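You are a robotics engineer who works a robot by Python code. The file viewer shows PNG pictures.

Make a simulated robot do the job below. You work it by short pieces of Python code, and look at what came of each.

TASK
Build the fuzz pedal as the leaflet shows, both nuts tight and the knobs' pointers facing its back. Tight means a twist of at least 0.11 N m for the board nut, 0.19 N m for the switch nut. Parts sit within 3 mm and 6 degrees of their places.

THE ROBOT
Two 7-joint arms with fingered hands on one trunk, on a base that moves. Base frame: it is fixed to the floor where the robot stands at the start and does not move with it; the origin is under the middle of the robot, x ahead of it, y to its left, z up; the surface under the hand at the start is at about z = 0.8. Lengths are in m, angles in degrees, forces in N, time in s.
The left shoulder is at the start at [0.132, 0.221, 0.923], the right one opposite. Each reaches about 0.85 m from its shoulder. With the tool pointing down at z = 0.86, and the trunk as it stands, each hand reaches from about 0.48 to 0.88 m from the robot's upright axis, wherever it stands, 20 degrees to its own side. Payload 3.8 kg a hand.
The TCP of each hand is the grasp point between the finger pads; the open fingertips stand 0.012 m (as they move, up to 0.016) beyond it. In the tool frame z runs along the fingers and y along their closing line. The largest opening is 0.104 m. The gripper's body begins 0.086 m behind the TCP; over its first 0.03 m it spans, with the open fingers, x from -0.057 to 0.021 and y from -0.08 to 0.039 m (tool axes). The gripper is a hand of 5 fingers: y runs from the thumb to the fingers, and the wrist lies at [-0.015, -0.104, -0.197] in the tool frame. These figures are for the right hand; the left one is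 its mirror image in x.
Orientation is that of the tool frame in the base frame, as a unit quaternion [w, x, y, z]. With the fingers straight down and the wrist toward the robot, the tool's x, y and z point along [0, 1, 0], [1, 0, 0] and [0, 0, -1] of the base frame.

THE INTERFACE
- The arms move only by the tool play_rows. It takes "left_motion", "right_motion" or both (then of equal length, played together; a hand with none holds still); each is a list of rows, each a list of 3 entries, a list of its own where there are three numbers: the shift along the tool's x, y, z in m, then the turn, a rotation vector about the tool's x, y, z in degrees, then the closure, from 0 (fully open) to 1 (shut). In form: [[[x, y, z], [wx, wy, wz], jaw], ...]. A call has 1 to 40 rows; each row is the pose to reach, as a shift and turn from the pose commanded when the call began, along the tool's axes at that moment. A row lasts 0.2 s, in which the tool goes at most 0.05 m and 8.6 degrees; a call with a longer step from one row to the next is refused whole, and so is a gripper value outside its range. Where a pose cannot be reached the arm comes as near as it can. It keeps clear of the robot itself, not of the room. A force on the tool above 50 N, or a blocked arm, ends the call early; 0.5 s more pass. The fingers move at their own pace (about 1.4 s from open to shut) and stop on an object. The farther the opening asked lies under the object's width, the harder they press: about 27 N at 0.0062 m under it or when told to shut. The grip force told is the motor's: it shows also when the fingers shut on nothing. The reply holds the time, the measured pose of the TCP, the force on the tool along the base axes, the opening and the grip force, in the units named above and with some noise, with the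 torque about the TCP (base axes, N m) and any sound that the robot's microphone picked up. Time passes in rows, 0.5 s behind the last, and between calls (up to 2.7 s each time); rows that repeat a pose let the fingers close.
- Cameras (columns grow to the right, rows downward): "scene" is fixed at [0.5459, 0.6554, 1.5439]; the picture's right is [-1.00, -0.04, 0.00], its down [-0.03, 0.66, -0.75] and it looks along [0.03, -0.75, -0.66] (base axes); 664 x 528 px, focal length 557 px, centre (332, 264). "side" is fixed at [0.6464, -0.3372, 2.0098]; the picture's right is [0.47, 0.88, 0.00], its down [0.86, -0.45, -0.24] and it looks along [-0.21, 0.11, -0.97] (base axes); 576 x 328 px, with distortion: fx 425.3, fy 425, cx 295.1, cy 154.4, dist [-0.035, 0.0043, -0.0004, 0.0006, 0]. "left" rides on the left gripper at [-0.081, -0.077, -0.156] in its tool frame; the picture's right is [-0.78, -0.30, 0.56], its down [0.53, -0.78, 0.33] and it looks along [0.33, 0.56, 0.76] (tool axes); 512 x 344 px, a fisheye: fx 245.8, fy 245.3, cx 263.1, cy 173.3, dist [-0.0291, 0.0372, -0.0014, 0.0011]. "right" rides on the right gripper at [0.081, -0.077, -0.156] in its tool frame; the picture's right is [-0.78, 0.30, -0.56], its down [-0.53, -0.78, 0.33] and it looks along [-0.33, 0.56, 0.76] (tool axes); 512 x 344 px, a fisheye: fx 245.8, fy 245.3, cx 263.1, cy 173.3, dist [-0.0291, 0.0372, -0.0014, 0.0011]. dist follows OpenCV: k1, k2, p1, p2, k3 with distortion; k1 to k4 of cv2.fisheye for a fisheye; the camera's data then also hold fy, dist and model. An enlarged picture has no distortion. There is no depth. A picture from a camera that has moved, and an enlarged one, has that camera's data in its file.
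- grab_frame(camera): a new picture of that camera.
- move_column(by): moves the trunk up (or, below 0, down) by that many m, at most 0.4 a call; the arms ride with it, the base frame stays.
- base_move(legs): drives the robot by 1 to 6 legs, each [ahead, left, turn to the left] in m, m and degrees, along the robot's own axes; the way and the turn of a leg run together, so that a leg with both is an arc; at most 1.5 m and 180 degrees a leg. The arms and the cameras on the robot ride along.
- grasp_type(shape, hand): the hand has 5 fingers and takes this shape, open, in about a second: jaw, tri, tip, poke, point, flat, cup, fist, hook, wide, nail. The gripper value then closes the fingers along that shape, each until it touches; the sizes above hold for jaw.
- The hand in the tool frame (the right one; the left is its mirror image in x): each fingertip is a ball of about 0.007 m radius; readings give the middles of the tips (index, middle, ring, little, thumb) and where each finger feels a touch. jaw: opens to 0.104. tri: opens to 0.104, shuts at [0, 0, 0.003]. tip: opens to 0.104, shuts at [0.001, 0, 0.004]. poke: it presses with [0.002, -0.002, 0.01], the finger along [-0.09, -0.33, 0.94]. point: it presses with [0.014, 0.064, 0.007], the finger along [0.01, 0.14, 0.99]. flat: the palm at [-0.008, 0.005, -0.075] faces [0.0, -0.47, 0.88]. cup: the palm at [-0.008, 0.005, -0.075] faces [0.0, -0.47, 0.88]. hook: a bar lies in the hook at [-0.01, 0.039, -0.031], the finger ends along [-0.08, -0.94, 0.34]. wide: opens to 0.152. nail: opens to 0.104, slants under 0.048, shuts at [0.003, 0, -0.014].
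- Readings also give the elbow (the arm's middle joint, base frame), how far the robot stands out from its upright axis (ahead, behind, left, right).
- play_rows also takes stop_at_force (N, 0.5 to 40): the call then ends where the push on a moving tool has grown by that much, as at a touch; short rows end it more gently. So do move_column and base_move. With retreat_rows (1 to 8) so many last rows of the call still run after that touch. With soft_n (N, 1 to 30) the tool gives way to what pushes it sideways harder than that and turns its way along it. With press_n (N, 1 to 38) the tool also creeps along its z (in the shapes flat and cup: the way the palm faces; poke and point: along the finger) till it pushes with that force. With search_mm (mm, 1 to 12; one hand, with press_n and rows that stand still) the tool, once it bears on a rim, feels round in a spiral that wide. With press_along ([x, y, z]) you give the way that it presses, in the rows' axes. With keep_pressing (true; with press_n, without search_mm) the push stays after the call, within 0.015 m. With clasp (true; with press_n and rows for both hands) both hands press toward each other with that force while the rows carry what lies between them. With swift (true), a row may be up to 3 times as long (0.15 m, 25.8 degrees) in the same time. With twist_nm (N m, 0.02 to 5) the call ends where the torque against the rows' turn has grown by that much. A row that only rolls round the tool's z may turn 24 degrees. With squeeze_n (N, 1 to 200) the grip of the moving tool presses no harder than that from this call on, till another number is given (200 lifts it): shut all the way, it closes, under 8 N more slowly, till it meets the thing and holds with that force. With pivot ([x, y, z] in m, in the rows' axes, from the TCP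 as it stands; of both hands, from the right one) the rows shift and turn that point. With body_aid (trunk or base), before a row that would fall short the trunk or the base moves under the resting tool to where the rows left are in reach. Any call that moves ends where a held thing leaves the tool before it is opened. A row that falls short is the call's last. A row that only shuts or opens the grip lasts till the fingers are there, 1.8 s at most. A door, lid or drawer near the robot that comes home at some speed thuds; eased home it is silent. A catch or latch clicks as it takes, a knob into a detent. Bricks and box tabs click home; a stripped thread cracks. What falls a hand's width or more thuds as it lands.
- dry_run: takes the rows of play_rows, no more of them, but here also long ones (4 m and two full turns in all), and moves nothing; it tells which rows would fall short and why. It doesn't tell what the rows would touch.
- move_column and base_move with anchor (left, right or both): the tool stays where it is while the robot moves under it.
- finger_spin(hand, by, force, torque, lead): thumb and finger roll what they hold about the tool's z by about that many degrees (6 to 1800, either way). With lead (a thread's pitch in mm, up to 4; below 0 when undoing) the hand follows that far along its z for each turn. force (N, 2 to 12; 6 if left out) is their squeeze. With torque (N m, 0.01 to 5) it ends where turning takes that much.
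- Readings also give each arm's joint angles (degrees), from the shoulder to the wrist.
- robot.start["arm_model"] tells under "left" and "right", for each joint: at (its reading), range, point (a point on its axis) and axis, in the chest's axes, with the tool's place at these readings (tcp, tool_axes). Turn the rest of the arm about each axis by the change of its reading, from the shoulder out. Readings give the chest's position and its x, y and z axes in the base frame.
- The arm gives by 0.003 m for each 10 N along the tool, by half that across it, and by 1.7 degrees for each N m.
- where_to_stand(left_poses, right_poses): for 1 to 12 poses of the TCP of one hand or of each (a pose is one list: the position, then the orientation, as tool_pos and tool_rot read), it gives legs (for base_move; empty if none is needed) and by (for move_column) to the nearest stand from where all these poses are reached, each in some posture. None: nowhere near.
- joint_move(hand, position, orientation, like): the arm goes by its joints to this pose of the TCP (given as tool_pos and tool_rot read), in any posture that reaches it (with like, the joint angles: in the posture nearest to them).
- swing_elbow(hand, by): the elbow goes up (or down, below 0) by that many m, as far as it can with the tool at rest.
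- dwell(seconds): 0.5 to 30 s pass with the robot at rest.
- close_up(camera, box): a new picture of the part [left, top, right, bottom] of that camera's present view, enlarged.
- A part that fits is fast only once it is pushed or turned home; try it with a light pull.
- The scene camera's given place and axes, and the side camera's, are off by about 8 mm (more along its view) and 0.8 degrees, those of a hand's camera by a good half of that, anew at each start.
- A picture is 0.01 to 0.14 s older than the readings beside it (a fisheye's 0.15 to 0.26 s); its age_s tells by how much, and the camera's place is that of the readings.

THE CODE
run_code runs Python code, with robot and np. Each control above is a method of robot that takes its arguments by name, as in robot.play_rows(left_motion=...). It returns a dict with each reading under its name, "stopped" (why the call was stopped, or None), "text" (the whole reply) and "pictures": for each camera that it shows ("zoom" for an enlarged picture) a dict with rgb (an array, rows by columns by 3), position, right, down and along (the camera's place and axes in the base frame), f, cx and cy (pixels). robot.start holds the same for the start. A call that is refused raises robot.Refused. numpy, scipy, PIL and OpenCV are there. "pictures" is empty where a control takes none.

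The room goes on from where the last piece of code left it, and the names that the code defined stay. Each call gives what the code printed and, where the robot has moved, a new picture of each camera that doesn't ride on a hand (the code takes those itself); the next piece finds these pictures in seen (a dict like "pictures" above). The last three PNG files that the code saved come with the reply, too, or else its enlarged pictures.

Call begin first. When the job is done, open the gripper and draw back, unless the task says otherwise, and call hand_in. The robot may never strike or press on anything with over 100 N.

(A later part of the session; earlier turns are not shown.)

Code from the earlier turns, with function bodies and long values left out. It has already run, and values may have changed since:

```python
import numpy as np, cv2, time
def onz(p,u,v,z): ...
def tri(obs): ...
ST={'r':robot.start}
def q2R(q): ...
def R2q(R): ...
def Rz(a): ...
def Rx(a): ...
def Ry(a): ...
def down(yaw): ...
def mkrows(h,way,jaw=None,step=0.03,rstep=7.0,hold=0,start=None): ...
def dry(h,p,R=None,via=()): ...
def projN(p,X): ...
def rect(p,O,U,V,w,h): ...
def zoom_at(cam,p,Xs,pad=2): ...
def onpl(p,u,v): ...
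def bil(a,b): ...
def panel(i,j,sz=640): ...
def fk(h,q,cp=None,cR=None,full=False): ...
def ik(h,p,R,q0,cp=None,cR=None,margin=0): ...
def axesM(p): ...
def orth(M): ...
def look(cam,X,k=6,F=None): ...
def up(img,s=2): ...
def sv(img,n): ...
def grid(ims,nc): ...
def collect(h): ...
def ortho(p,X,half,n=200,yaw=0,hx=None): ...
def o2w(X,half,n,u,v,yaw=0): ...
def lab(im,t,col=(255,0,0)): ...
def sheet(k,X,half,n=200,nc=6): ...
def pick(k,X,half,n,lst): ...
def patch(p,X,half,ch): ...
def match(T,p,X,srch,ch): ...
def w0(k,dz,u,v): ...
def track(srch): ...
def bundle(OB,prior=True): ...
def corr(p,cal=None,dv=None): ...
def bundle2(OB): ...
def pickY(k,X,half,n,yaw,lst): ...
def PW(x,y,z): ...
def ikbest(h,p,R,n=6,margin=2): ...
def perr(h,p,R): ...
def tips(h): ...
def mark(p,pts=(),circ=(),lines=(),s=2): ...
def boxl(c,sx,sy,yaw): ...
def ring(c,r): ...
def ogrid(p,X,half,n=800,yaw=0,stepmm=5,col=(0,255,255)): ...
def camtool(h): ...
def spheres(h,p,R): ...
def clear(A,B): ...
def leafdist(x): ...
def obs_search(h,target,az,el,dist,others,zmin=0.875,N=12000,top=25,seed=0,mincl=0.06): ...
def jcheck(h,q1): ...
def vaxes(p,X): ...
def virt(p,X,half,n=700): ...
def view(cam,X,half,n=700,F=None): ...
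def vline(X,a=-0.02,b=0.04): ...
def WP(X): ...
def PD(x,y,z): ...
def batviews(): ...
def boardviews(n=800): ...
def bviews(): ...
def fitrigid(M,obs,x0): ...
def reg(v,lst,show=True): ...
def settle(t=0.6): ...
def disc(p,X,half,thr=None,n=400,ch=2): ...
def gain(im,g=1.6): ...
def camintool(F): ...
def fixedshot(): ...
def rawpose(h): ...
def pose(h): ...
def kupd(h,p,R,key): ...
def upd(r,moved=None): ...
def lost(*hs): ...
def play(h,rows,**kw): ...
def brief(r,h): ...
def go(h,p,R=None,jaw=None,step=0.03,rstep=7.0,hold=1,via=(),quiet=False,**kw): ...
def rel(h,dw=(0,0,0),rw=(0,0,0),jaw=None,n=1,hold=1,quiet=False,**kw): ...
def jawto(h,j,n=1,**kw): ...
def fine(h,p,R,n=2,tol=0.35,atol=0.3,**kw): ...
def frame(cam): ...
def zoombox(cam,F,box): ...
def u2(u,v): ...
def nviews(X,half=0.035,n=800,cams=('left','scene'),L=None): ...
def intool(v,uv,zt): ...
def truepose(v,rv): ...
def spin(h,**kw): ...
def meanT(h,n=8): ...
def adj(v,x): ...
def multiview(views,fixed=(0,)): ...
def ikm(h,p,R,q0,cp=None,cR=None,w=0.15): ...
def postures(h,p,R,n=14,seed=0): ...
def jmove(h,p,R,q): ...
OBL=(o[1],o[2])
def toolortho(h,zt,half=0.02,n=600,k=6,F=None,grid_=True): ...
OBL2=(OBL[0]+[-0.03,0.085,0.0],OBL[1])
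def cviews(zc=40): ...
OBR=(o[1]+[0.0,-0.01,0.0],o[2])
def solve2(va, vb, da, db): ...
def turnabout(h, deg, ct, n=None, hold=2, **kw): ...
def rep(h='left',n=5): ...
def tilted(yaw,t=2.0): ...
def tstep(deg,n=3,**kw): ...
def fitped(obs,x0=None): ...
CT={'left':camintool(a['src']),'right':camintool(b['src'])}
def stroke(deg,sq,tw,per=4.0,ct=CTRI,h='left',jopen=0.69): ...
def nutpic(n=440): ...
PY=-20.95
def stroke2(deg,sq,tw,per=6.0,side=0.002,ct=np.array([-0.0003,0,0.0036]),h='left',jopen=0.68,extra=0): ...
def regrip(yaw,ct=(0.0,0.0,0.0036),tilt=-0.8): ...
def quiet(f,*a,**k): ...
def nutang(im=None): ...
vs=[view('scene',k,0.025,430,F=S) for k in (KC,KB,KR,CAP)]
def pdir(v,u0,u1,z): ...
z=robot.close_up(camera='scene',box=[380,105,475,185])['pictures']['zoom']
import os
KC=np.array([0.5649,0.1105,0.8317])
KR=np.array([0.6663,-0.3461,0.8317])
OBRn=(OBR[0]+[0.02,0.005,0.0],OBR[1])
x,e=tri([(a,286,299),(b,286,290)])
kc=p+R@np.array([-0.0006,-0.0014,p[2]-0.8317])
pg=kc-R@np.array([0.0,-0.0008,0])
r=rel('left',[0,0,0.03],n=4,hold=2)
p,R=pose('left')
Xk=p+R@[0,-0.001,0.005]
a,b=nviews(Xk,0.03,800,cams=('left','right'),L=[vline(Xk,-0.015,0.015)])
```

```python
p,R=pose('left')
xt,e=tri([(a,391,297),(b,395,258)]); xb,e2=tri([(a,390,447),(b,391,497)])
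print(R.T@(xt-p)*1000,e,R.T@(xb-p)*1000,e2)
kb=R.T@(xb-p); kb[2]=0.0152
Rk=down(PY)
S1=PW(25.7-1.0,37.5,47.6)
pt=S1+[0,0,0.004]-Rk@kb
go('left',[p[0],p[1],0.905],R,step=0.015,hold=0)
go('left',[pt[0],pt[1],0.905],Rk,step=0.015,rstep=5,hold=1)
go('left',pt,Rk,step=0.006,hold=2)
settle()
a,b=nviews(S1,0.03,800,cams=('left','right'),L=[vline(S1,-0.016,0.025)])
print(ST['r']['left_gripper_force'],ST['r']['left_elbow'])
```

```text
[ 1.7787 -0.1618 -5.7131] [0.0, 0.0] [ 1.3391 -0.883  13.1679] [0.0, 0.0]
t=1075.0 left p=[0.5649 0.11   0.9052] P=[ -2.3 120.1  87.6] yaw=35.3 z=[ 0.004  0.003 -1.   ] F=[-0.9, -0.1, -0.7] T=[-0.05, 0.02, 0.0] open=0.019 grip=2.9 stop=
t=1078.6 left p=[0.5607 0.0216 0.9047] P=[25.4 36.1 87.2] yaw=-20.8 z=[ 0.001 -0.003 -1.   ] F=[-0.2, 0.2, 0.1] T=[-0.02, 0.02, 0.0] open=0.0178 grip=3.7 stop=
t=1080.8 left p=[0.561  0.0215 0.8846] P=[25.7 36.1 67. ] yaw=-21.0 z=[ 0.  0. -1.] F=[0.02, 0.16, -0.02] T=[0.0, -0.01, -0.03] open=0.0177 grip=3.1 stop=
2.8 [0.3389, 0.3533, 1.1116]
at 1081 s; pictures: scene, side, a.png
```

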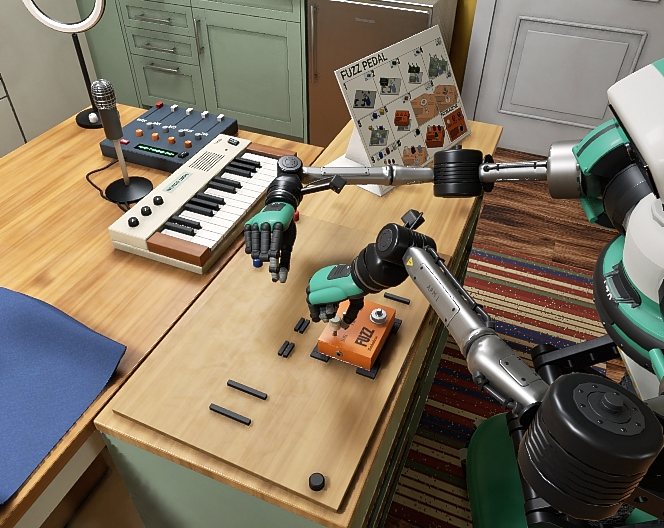

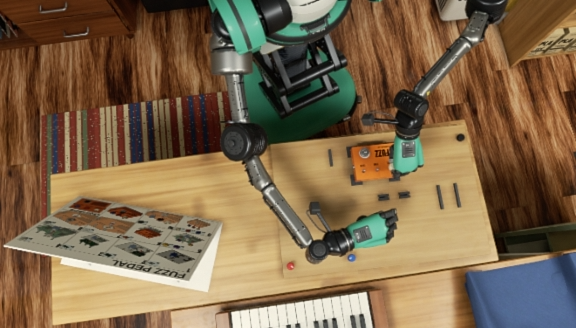

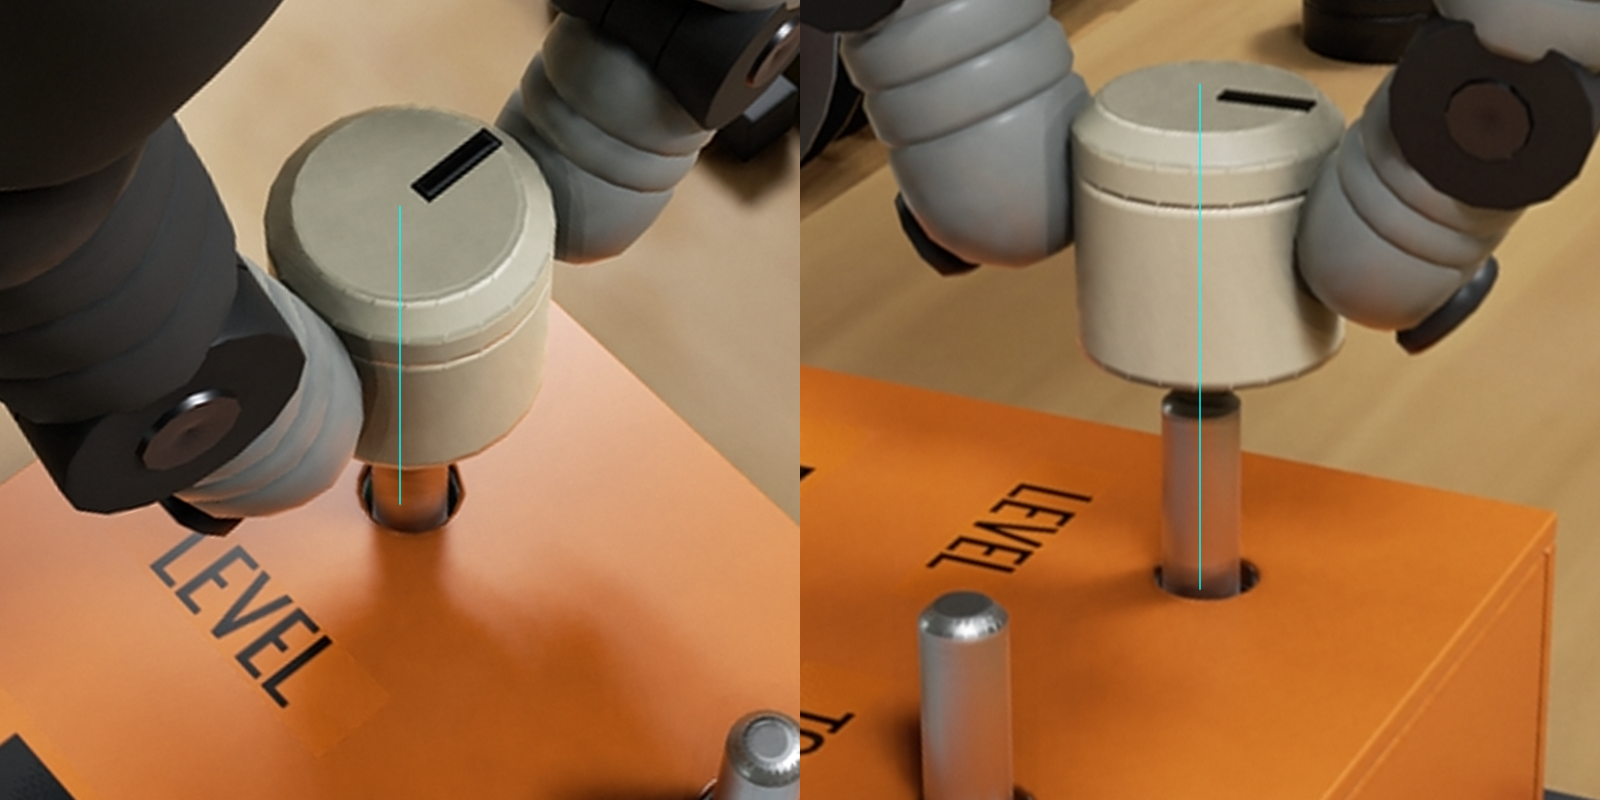

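```python
d=solve2(a,b,0.0,-0.75); print(d*1000)
rel('left',d+[0,0,-0.002],n=2,hold=2)
settle()
F=frame('left'); p,R=F['tool']
Xc2=PW(15,0,32); z=view('left',Xc2,0.07,900,F=F)['src']
g=ogrid(z,Xc2,0.07,840,PY,10)
Xt=p+R@[0.0018,0,-0.0057]; z2=look('left',Xt,6,F); g2=ogrid(z2,Xt,0.015,840,PY,5)
sv(np.hstack([g,g2]),'b.png')
a,b=nviews(S1,0.03,800,cams=('left','right'),L=[vline(S1,-0.016,0.025)])
```

```text
[-0.7322 -0.3787  0.    ]
t=1082.2 left p=[0.5604 0.0211 0.8826] P=[25.3 35.4 65. ] yaw=-21.0 z=[ 0.  0. -1.] F=[0.22, -0.11, 0.28] T=[0.04, -0.02, -0.01] open=0.0177 grip=3.0 stop=
at 1083 s; pictures: scene, side, b.png, a.png
```

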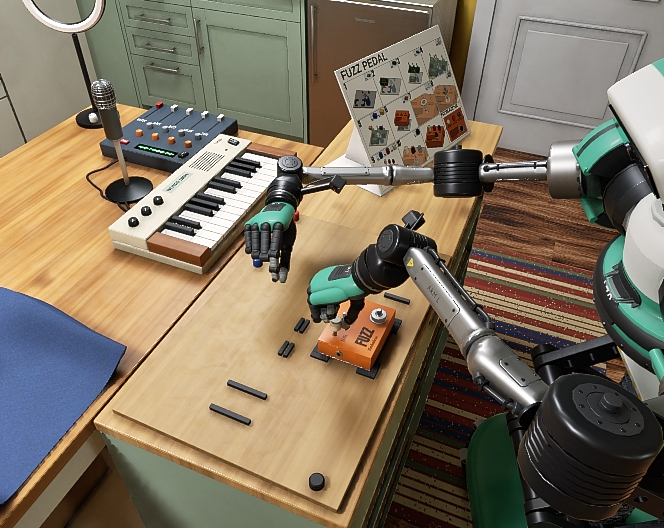

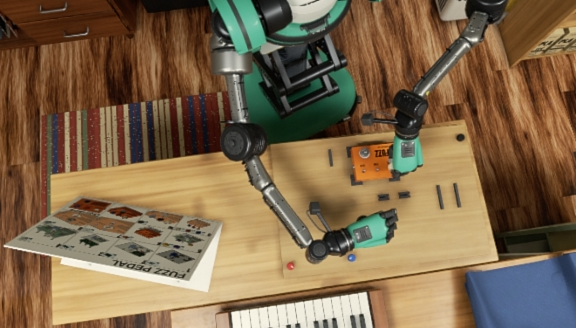

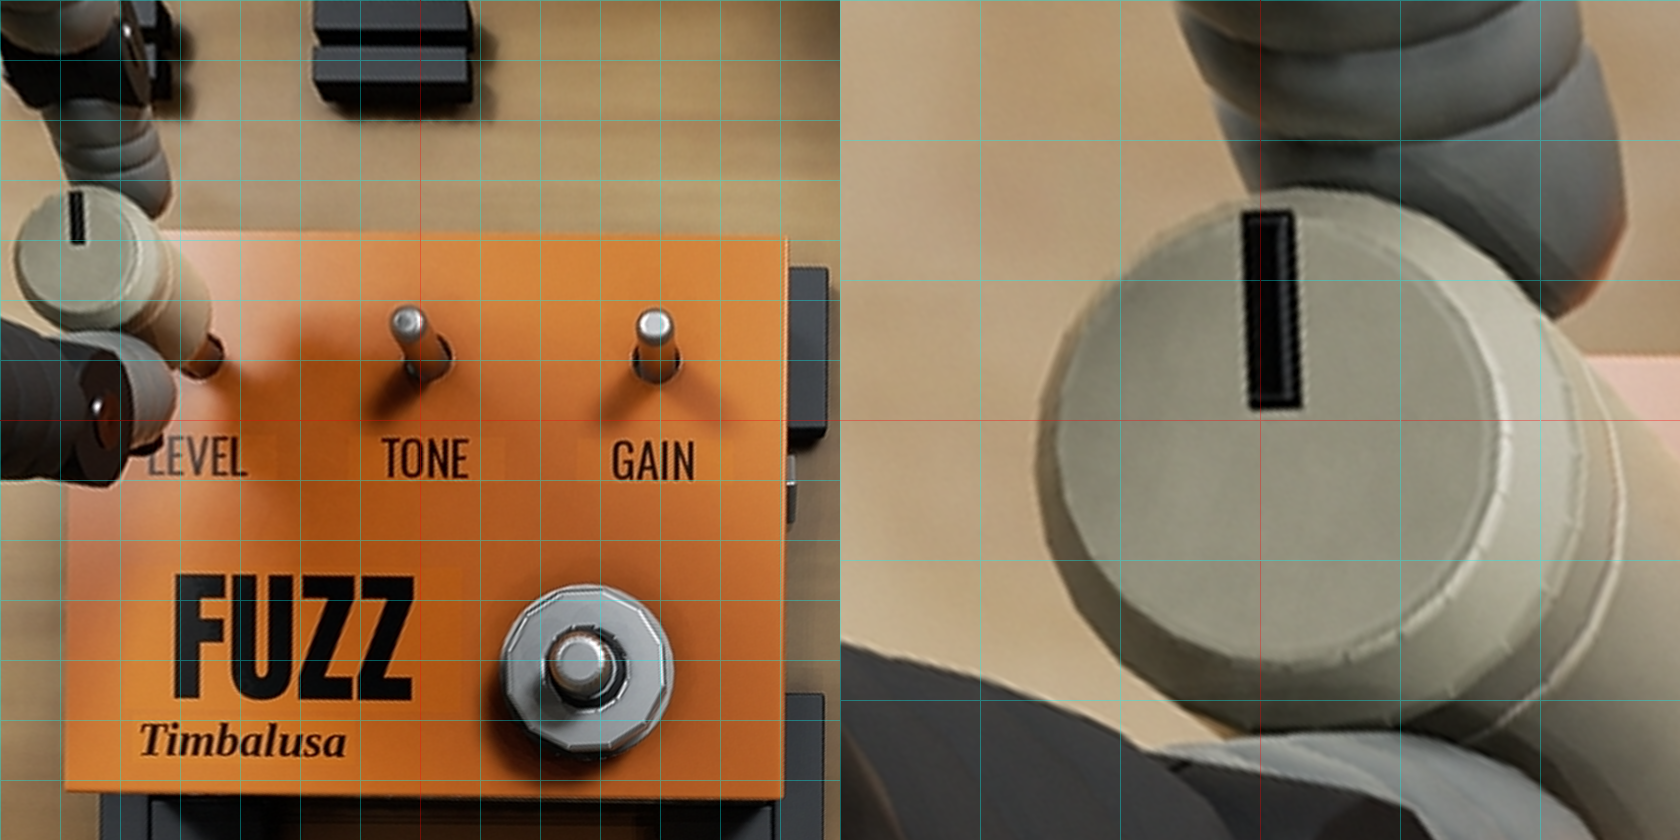

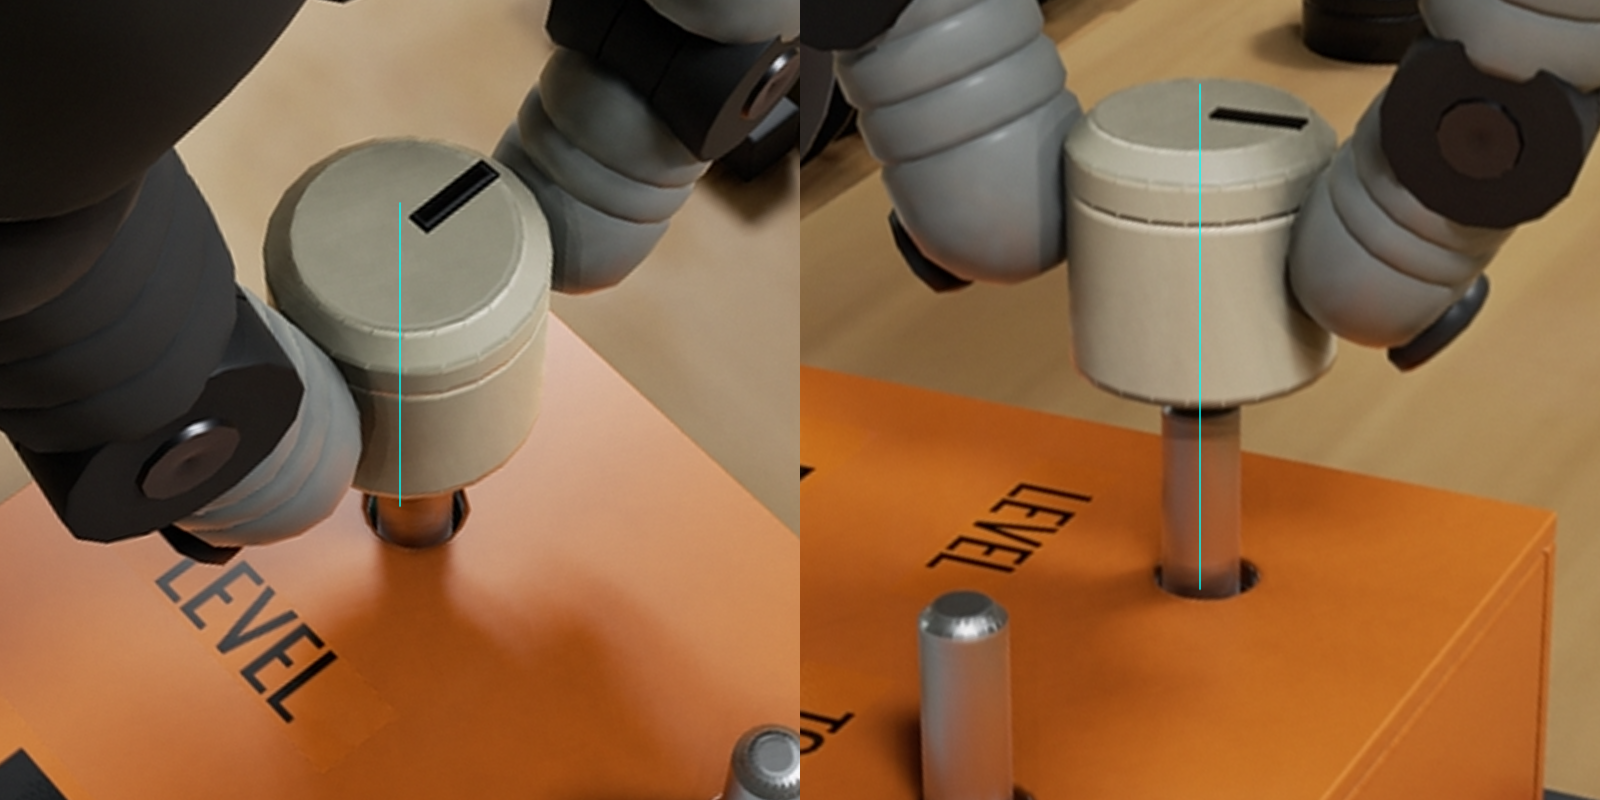

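```python
PY=-21.45
d=solve2(a,b,0.5,-0.15); print(d*1000)
r=turnabout('left',-2.7,[0.0016,-0.0005,0.01],n=1,hold=1)
rel('left',d,n=1,hold=1)
r=rel('left',[0,0,-0.010],n=12,hold=1,stop_at_force=2); print(r.get('heard'),r['stopped'],r.get('left_touch'))
settle(); print(ST['r']['left_mean force'])
a,b=nviews(S1,0.03,800,cams=('left','right'),L=[vline(S1,-0.016,0.025)])
```

```text
[-0.1193 -0.6245  0.    ]
t=1084.2 left p=[0.5601 0.0206 0.8825] P=[24.9 35.1 64.9] yaw=-23.6 z=[ 0.  0. -1.] F=[0.7, -0.4, 0.2] T=[0.0, -0.03, -0.01] open=0.0177 grip=3.5 stop=
t=1087.1 left p=[0.56   0.0209 0.8724] P=[24.7 35.3 54.9] yaw=-23.6 z=[ 0.  0. -1.] F=[-1.0, -0.3, 0.0] T=[-0.02, 0.02, -0.01] open=0.0173 grip=3.4 stop=
None None [[0.0009, 0.0107, 0.0041], None, None, None, [0.0007, -0.0096, 0.0035]]
[-0.22, 0.28, 0.17]
at 1088 s; pictures: scene, side, a.png
```

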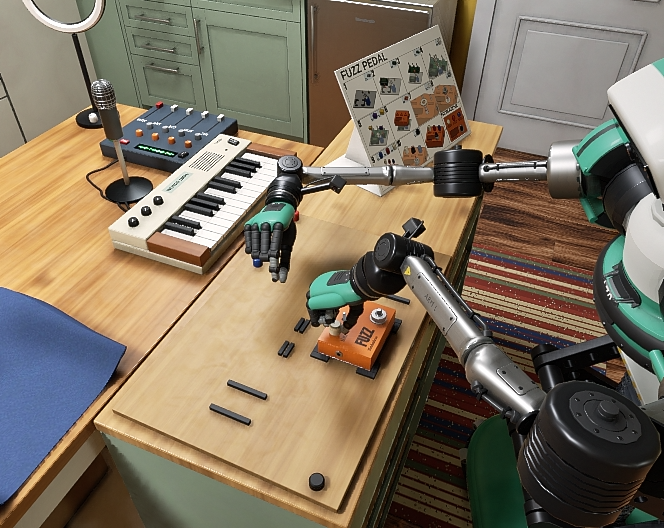

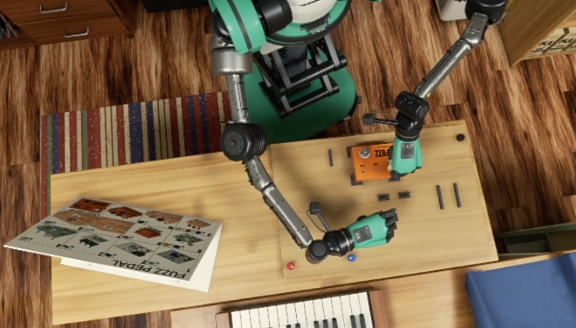

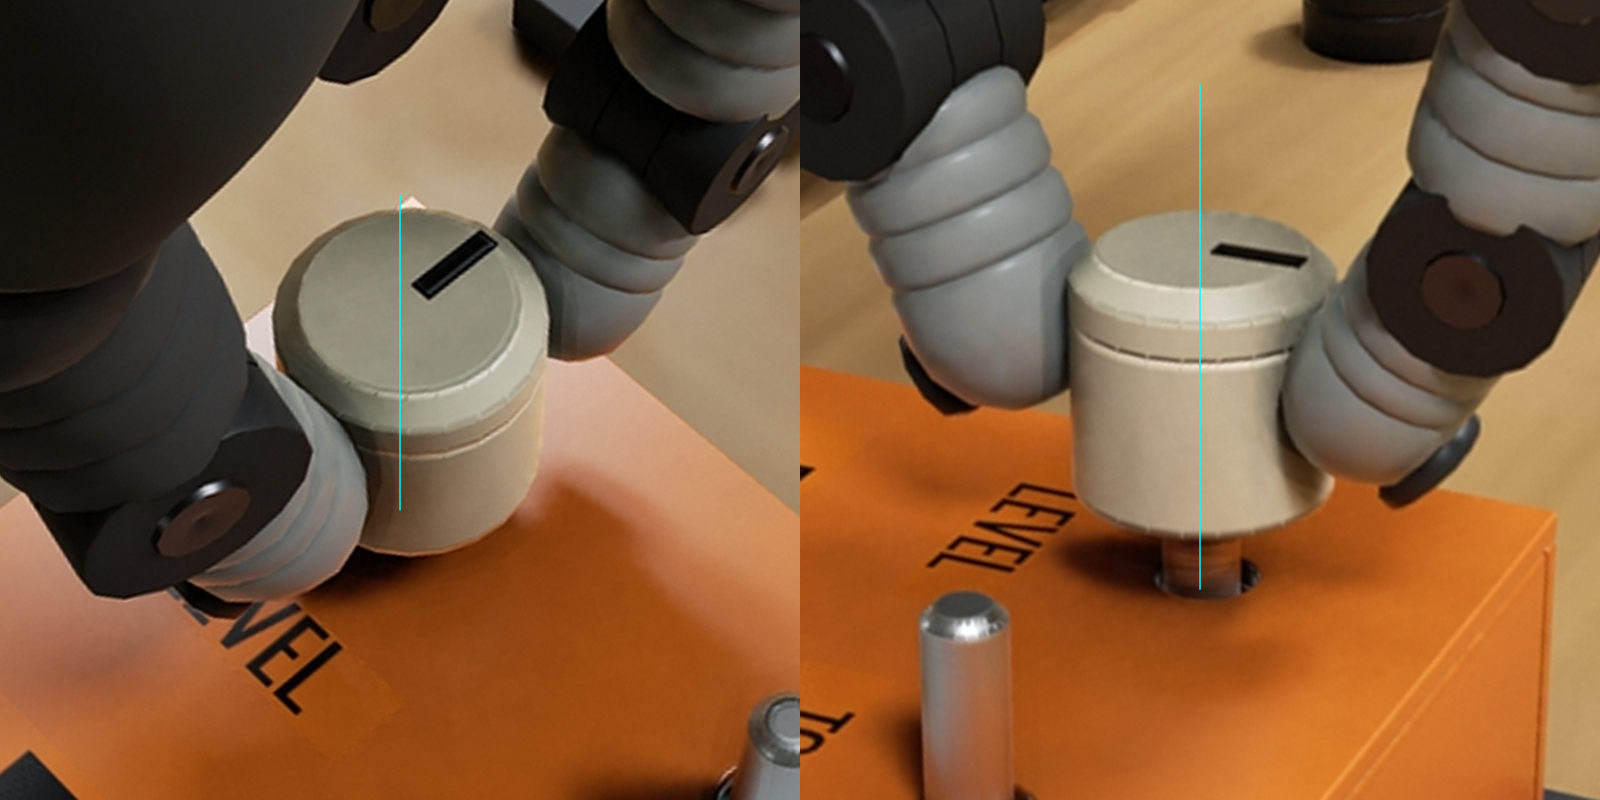

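```python
r=jawto('left',1.0,n=2,squeeze_n=9); brief(r,'left')
r=rel('left',[0,0,-0.0085],n=14,hold=1,stop_at_force=2.5); print(r.get('heard'),r['stopped'],r.get('left_touch'))
settle(); print(ST['r']['left_mean force'],ST['r'].get('heard'))
a,b=nviews(S1,0.03,800,cams=('left','right'),L=[vline(S1,-0.016,0.025)])
```

```text
t=1088.4 left p=[0.5604 0.0211 0.8724] P=[25.  35.7 54.8] yaw=-23.6 z=[ 0. -0. -1.] F=[0.21, -0.15, -0.04] T=[0.0, 0.0, 0.03] open=0.017 grip=4.6 stop=
t=1091.9 left p=[0.5607 0.021  0.864 ] P=[25.3 35.8 46.4] yaw=-23.6 z=[ 0. -0. -1.] F=[0.0, -0.4, 2.5] T=[-0.01, 0.02, -0.01] open=0.0164 grip=8.4 stop=
None None [[0.0006, 0.0097, 0.0038], None, None, None, [0.0009, -0.0092, 0.0022]]
[0.31, -0.7, 1.89] None
at 1093 s; pictures: scene, side, a.png
```

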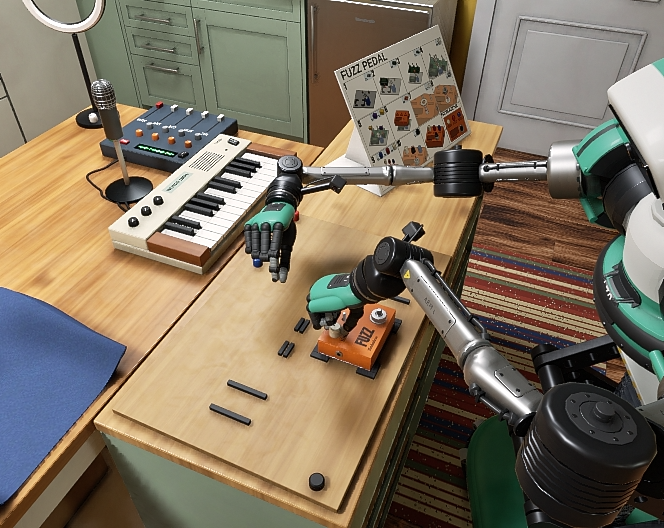

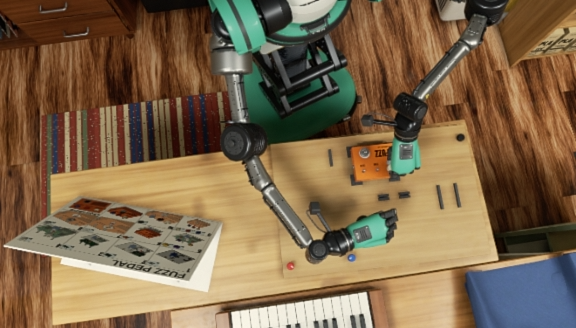

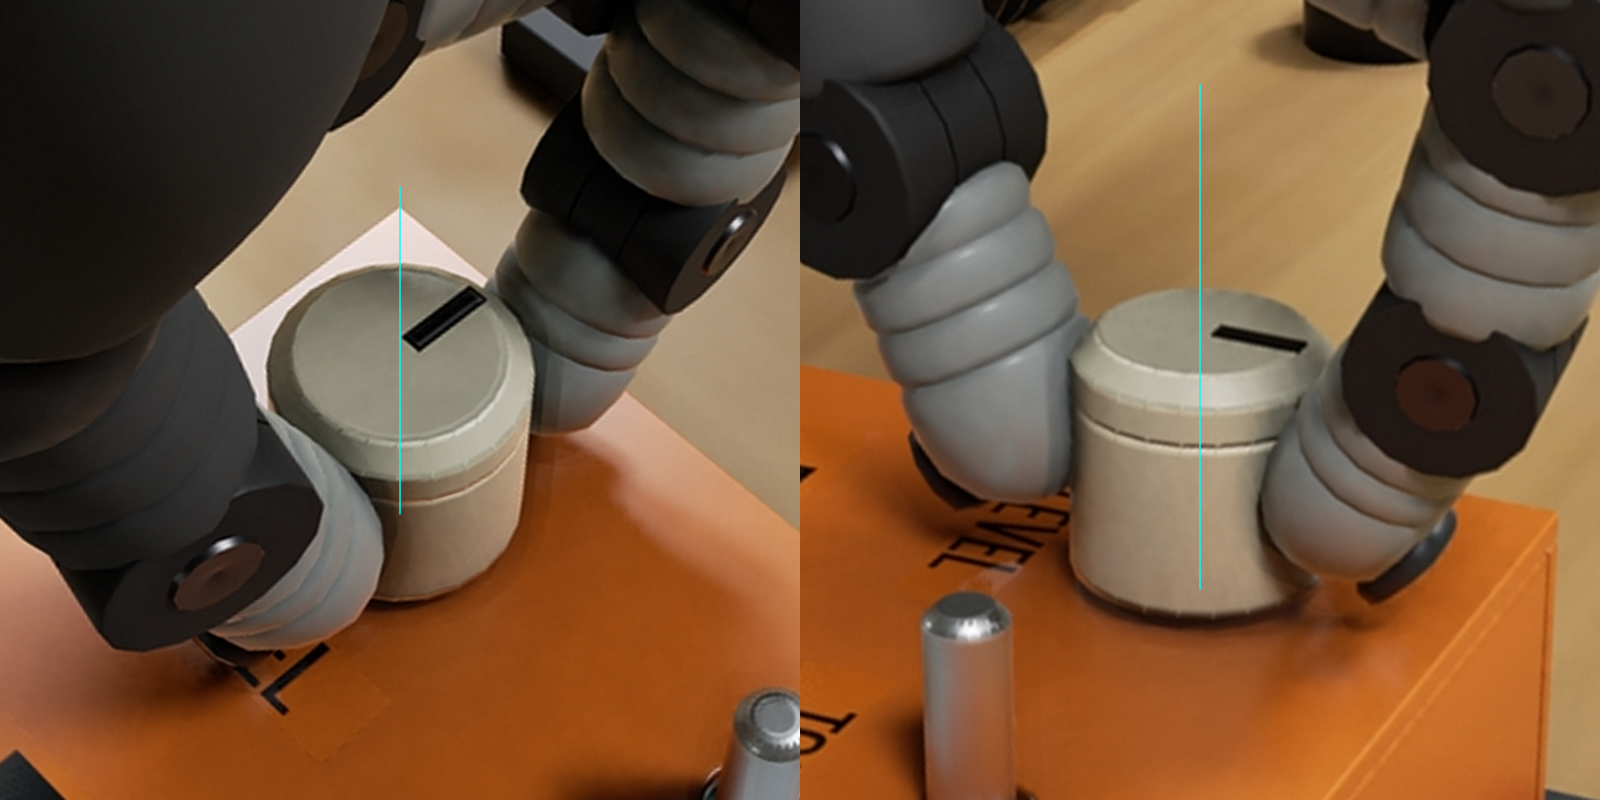

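```python
def ptr(cam,Xt,F=None,half=0.015,n=600):
    F=F or frame(cam); z2=look(cam,Xt,6,F); return ogrid(z2,Xt,half,n,PY,5)
F=frame('left')
Xc2=PW(15,0,32); z=view('left',Xc2,0.07,900,F=F)['src']
g=ogrid(z,Xc2,0.07,840,PY,10)
sv(np.hstack([g,ptr('left',PW(25.7,37.5,52.5),F,n=840)]),'b.png')
```

```text
at 1093 s; pictures: b.png
```

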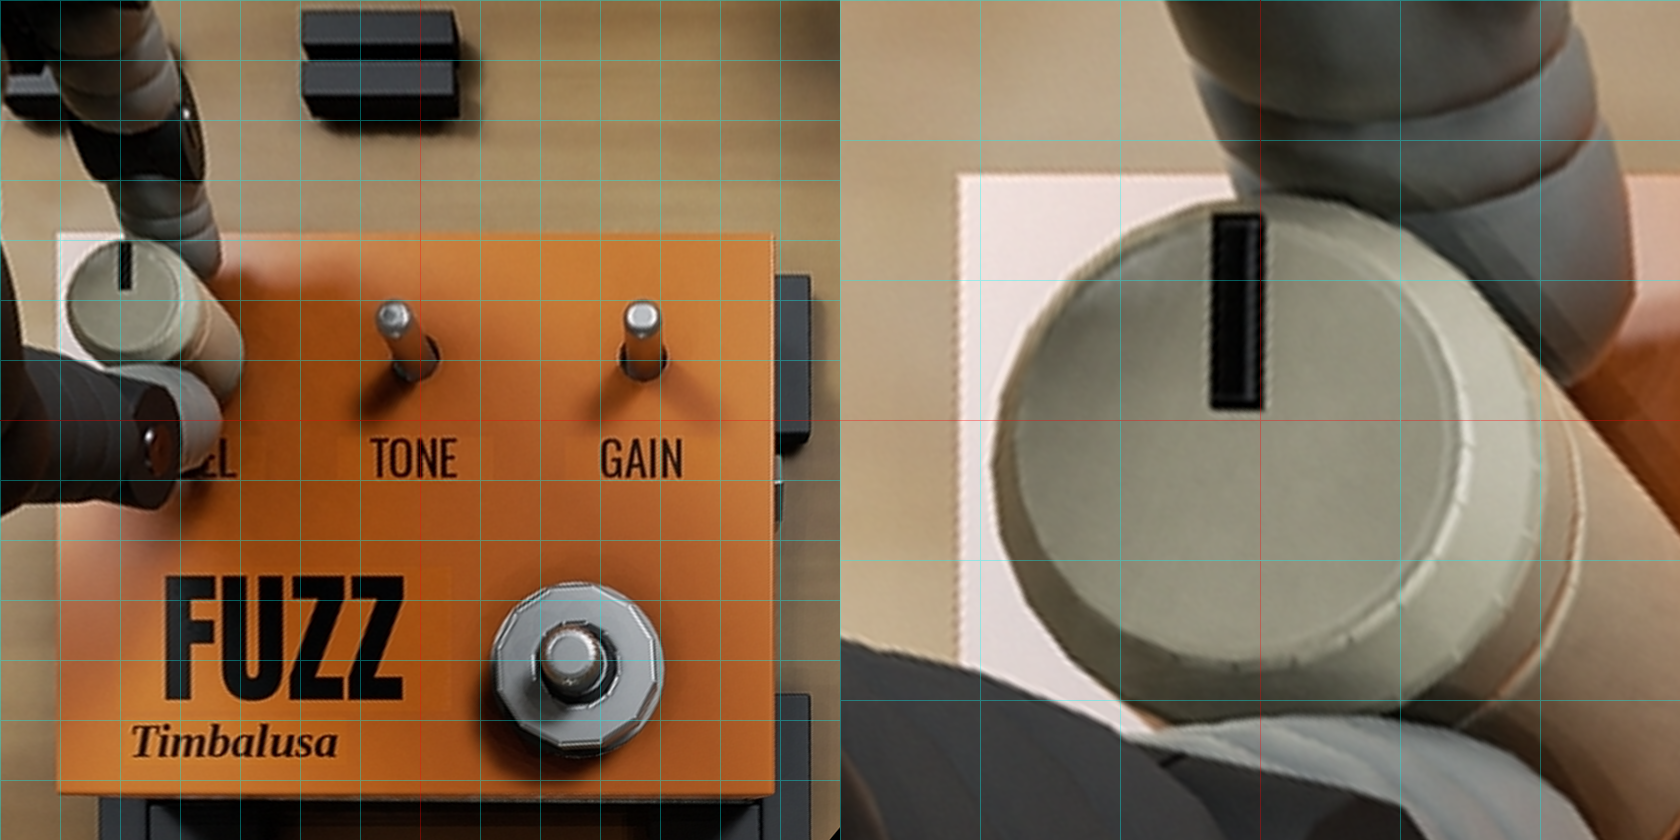

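```python
r=rel('left',[0,0,0],n=1,hold=4,press_n=5); print(r.get('heard'),r['stopped'],r.get('left_touch'))
settle(); print(ST['r']['left_mean force'],ST['r'].get('heard'))
a,b=nviews(S1,0.03,800,cams=('left','right'),L=[vline(S1,-0.016,0.025)])
```

```text
extra: {'heard': 'snap'}
t=1093.7 left p=[0.5611 0.0209 0.8636] P=[25.7 35.8 46. ] yaw=-23.6 z=[ 0. -0. -1.] F=[0.64, -0.53, 3.84] T=[0.0, -0.01, -0.01] open=0.0158 grip=9.0 stop=
snap None [[0.0018, 0.0095, 0.0042], None, None, None, [0.001, -0.0102, 0.0024]]
[0.3, -0.15, 4.79] None
at 1094 s; pictures: scene, side, a.png
```

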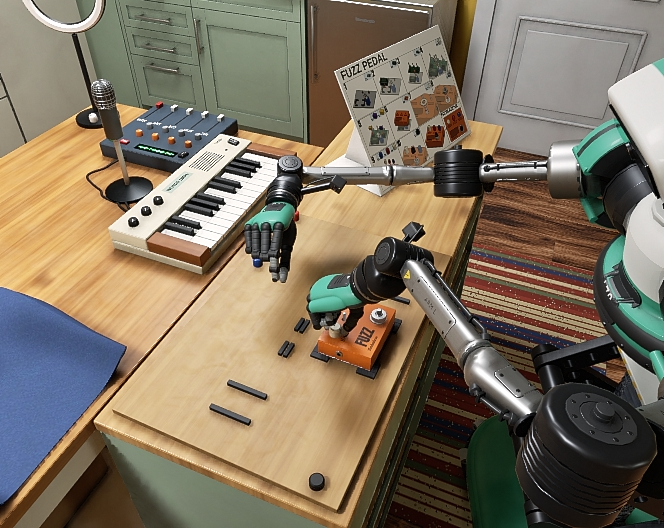

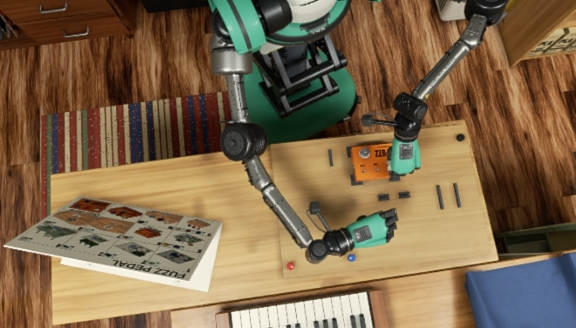

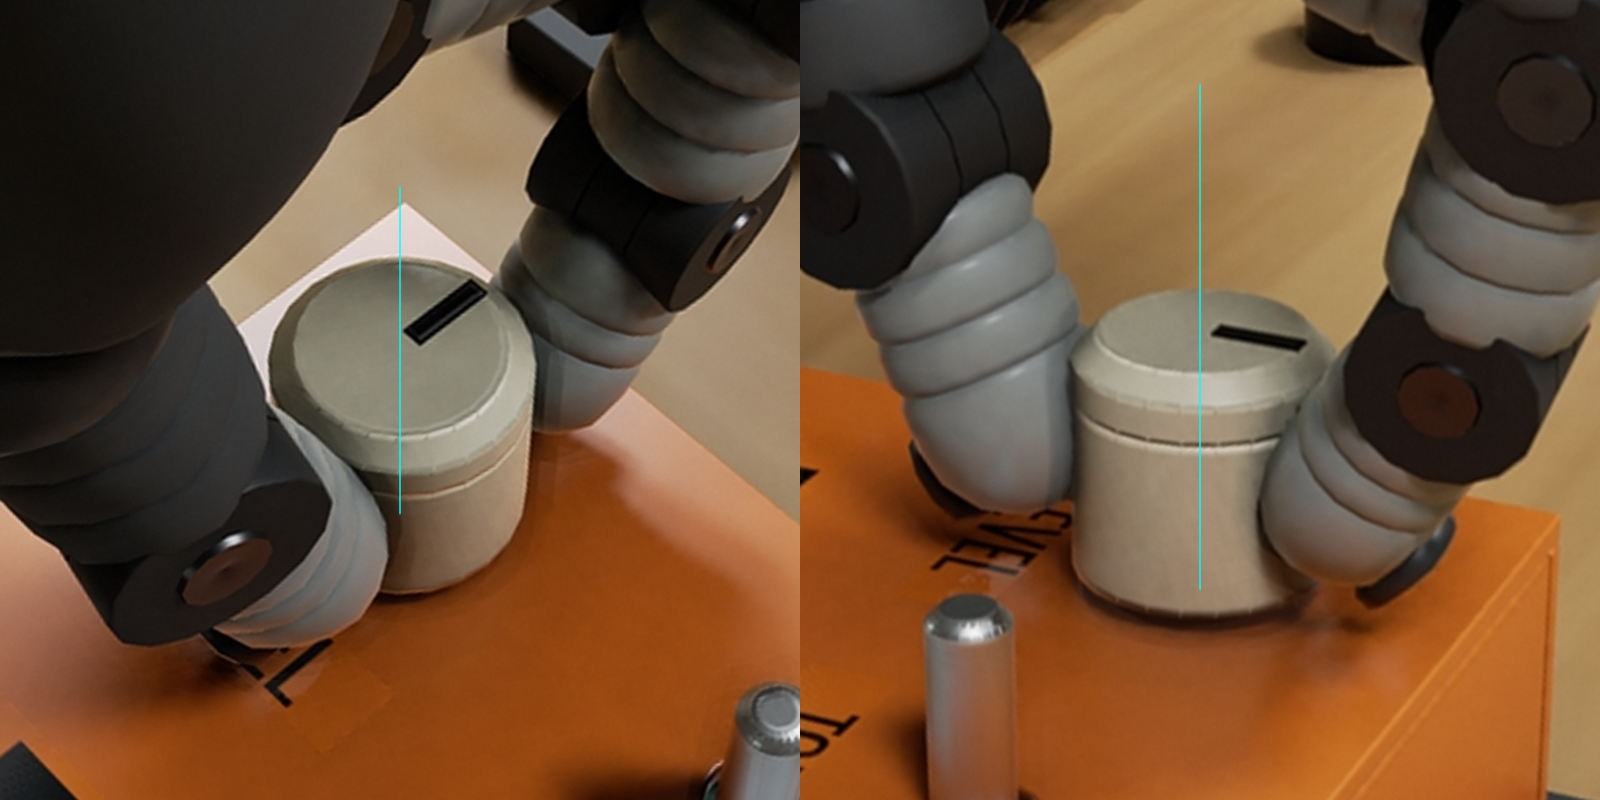

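```python
r=rel('left',[0,0,0.0016],n=2,hold=2)
r=rel('left',[0,0,0.0008],n=1,hold=2)
b1=view('right',S1,0.03,580)
r=jawto('left',0.7)
rel('left',[0,0,0.05],n=5,hold=1)
settle()
b2=view('right',S1,0.03,580)
sv(np.hstack([b1['rgb'],b2['rgb'],ptr('left',PW(25.7,37.5,52.5),n=580)]),'a.png')
```

```text
t=1095.2 left p=[0.561  0.0208 0.8645] P=[25.6 35.6 47. ] yaw=-23.6 z=[ 0. -0. -1.] F=[0.85, -1.13, 3.38] T=[0.02, 0.01, 0.01] open=0.0172 grip=9.1 stop=
t=1096.3 left p=[0.5609 0.0207 0.8651] P=[25.6 35.6 47.5] yaw=-23.6 z=[ 0. -0. -1.] F=[0.24, -0.75, 2.1] T=[0.02, -0.04, 0.0] open=0.0153 grip=8.3 stop=
t=1099.2 left p=[0.5607 0.0209 0.9143] P=[25.3 35.6 96.7] yaw=-23.6 z=[ 0. -0. -1.] F=[-0.5, 0.7, 0.2] T=[-0.03, -0.01, 0.01] open=0.0319 grip=0.0 stop=
at 1100 s; pictures: scene, side, a.png
```

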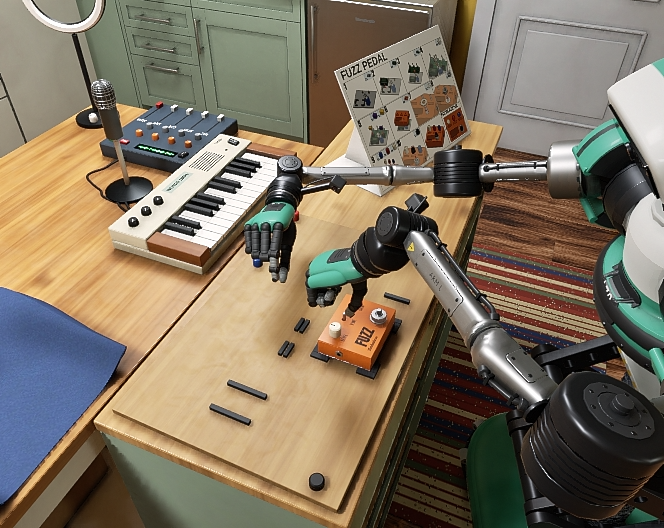

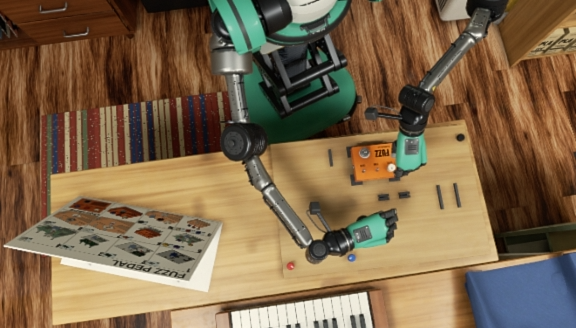

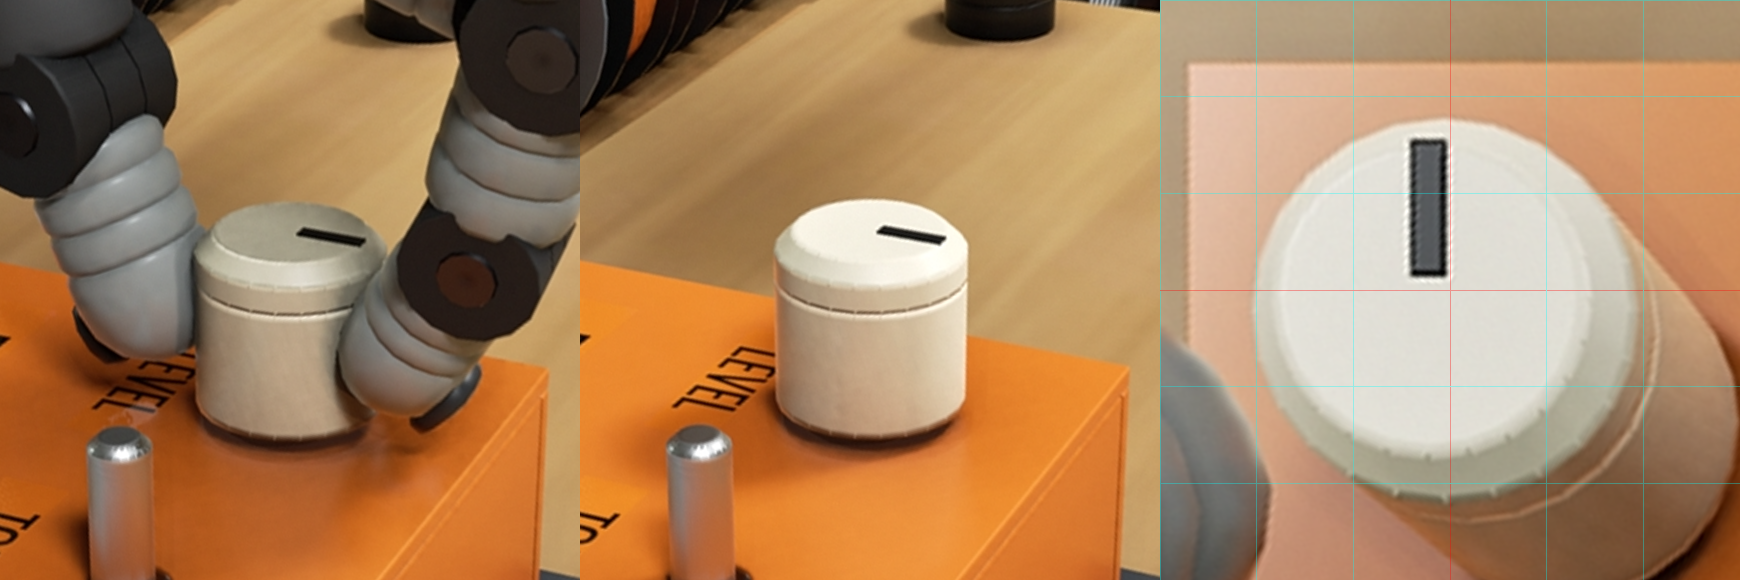

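```python
print(OBL[0],OBL[1].round(2),OBL2[0],OBL2[1].round(2))
for nm,O in (('OBL',OBL),('OBL2',OBL2)):
    t,Rc=CT['left']; print(nm,'camera at',WP(O[0]+O[1]@t).round(0), [round(clear(spheres('left',O[0],O[1]),spheres('right',PW(26,y,50),down(-10))),3) for y in (0,-38)])
print(dry('right',KR+[0,0,0.07],down(45),via=[(pose('right')[0]+[0,-0.06,0.04],None)]))
```

```text
[0.5861 0.1098 0.908 ] [[ 0.62  0.53  0.58]
 [ 0.79 -0.39 -0.48]
 [-0.03  0.76 -0.65]] [0.5561 0.1948 0.908 ] [[ 0.62  0.53  0.58]
 [ 0.79 -0.39 -0.48]
 [-0.03  0.76 -0.65]]
OBL camera at [-168.  100.  136.] [np.float64(0.038), np.float64(0.064)]
OBL2 camera at [-227.  168.  136.] [np.float64(0.094), np.float64(0.129)]
every row is in reach
right fingertips at the last pose, as now bent (base frame): [[0.678, -0.335, 0.896], [0.67, -0.356, 0.947], [0.679, -0.37, 0.956], [0.687, -0.379, 0.962], [0.654, -0.36, 0.897]]
at 1100 s; pictures: scene, side
```

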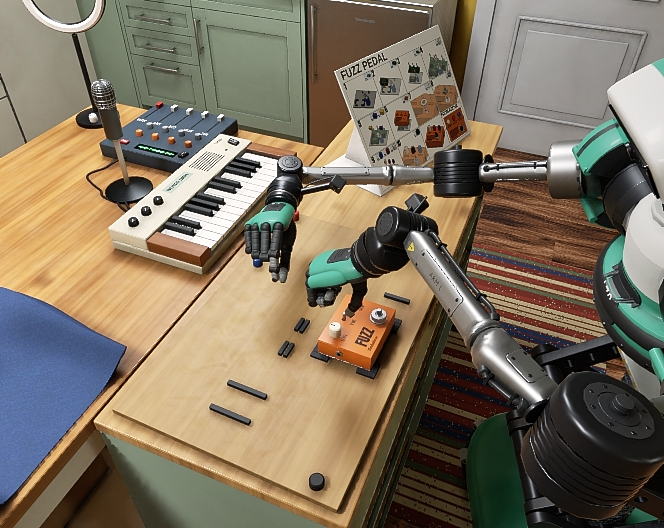

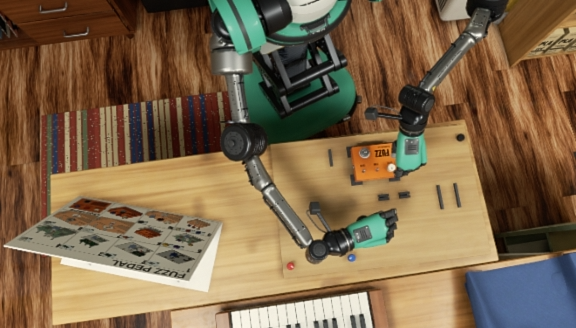

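```python
c0=PW(26,-15,45); M=Rz(-30)
base=(OBL[0]+PD(-20,25,0),OBL[1])
OBL3=(c0+M@(base[0]-c0),M@base[1])
t,Rc=CT['left']; print('camera at',WP(OBL3[0]+OBL3[1]@t).round(0),'tcp',WP(OBL3[0]).round(0),[round(clear(spheres('left',*OBL3),spheres('right',PW(26,y,50),down(-10))),3) for y in (0,-38)])
via=[(pose('left')[0]+[0.01,0.07,0.04],None),(OBL3[0]+[0,0.02,0.04],OBL3[1])]
print(dry('left',OBL3[0],OBL3[1],via=via))
```

```text
camera at [-89. 213. 136.] tcp [ 84. 145.  90.] [np.float64(0.086), np.float64(0.121)]
every row is in reach
left fingertips at the last pose, as now bent (base frame): [[0.662, 0.083, 0.922], [0.65, 0.139, 0.935], [0.662, 0.153, 0.937], [0.671, 0.162, 0.941], [0.65, 0.112, 0.887]]
at 1100 s; pictures: scene, side
```

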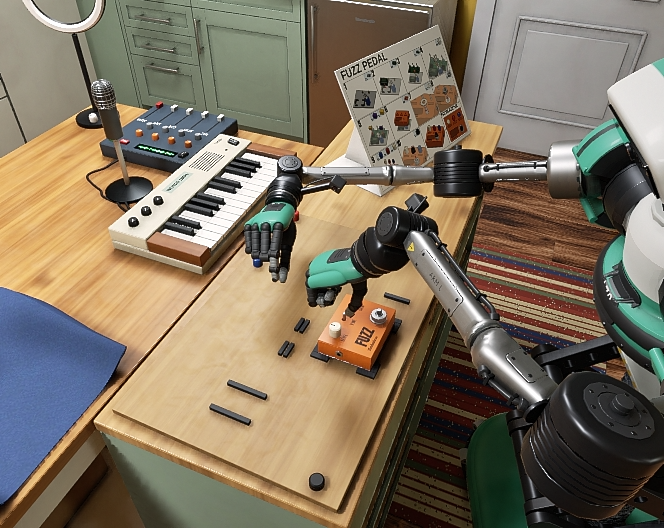

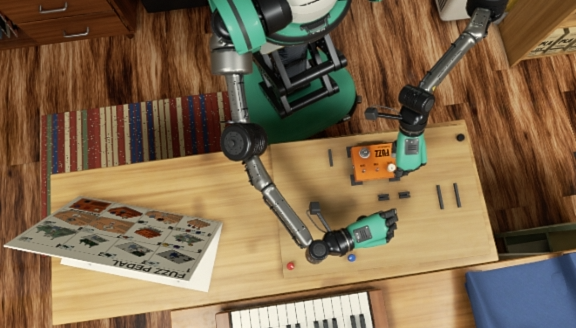

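```python
go('left',OBL3[0],OBL3[1],via=via,jaw=0.8,step=0.025,hold=1)
print(ST['r']['left_elbow'],ST['r']['left_joint angles'])
mid=np.array([0.665,-0.24,0.92])
go('right',mid,down(45),jaw=0.68,via=[(pose('right')[0]+[0,-0.06,0.04],None)],step=0.025,hold=1)
r=ST['r']; e=np.array(r['right_elbow']); print(e,r['right_joint angles'],leafdist(e))
p,R=pose('right'); w=p+R@[-0.015,-0.104,-0.197]; print([round(leafdist(e+(w-e)*s),3) for s in (0,.25,.5,.75,1)])
w2=KR+[0,0,0.03]+R@[-0.015,-0.104,-0.197]; print(w2,leafdist(w2))
settle()
sv(up(frame('left')['rgb'],2),'a.png')
```

```text
t=1103.7 left p=[0.6551 0.1007 0.9079] P=[ 84.  144.5  90.3] yaw=-66.5 z=[ 0.262 -0.709 -0.655] F=[0.2, 1.1, 0.1] T=[-0.01, 0.0, -0.01] open=0.0211 grip=0.0 stop=
[0.2831, 0.399, 0.9297] [70.5, 42.7, -50.1, 75.9, 139.1, -47.0, -74.2]
t=1107.1 right p=[ 0.664  -0.2398  0.9182] P=[ 216.8 -169.2  100.7] yaw=45.0 z=[ 0.002  0.002 -1.   ] F=[-0.4, 0.3, 1.2] T=[-0.03, 0.01, 0.02] open=0.0344 grip=0.0 stop=
[ 0.2975 -0.4195  1.0339] [98.9, 47.8, -69.1, 70.0, 96.9, -69.7, -25.9] 0.26148971003587895
[np.float64(0.261), np.float64(0.239), np.float64(0.217), np.float64(0.216), np.float64(0.238)]
[ 0.6029 -0.4306  1.0584] 0.12491114153258634
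at 1108 s; pictures: scene, side, a.png
```

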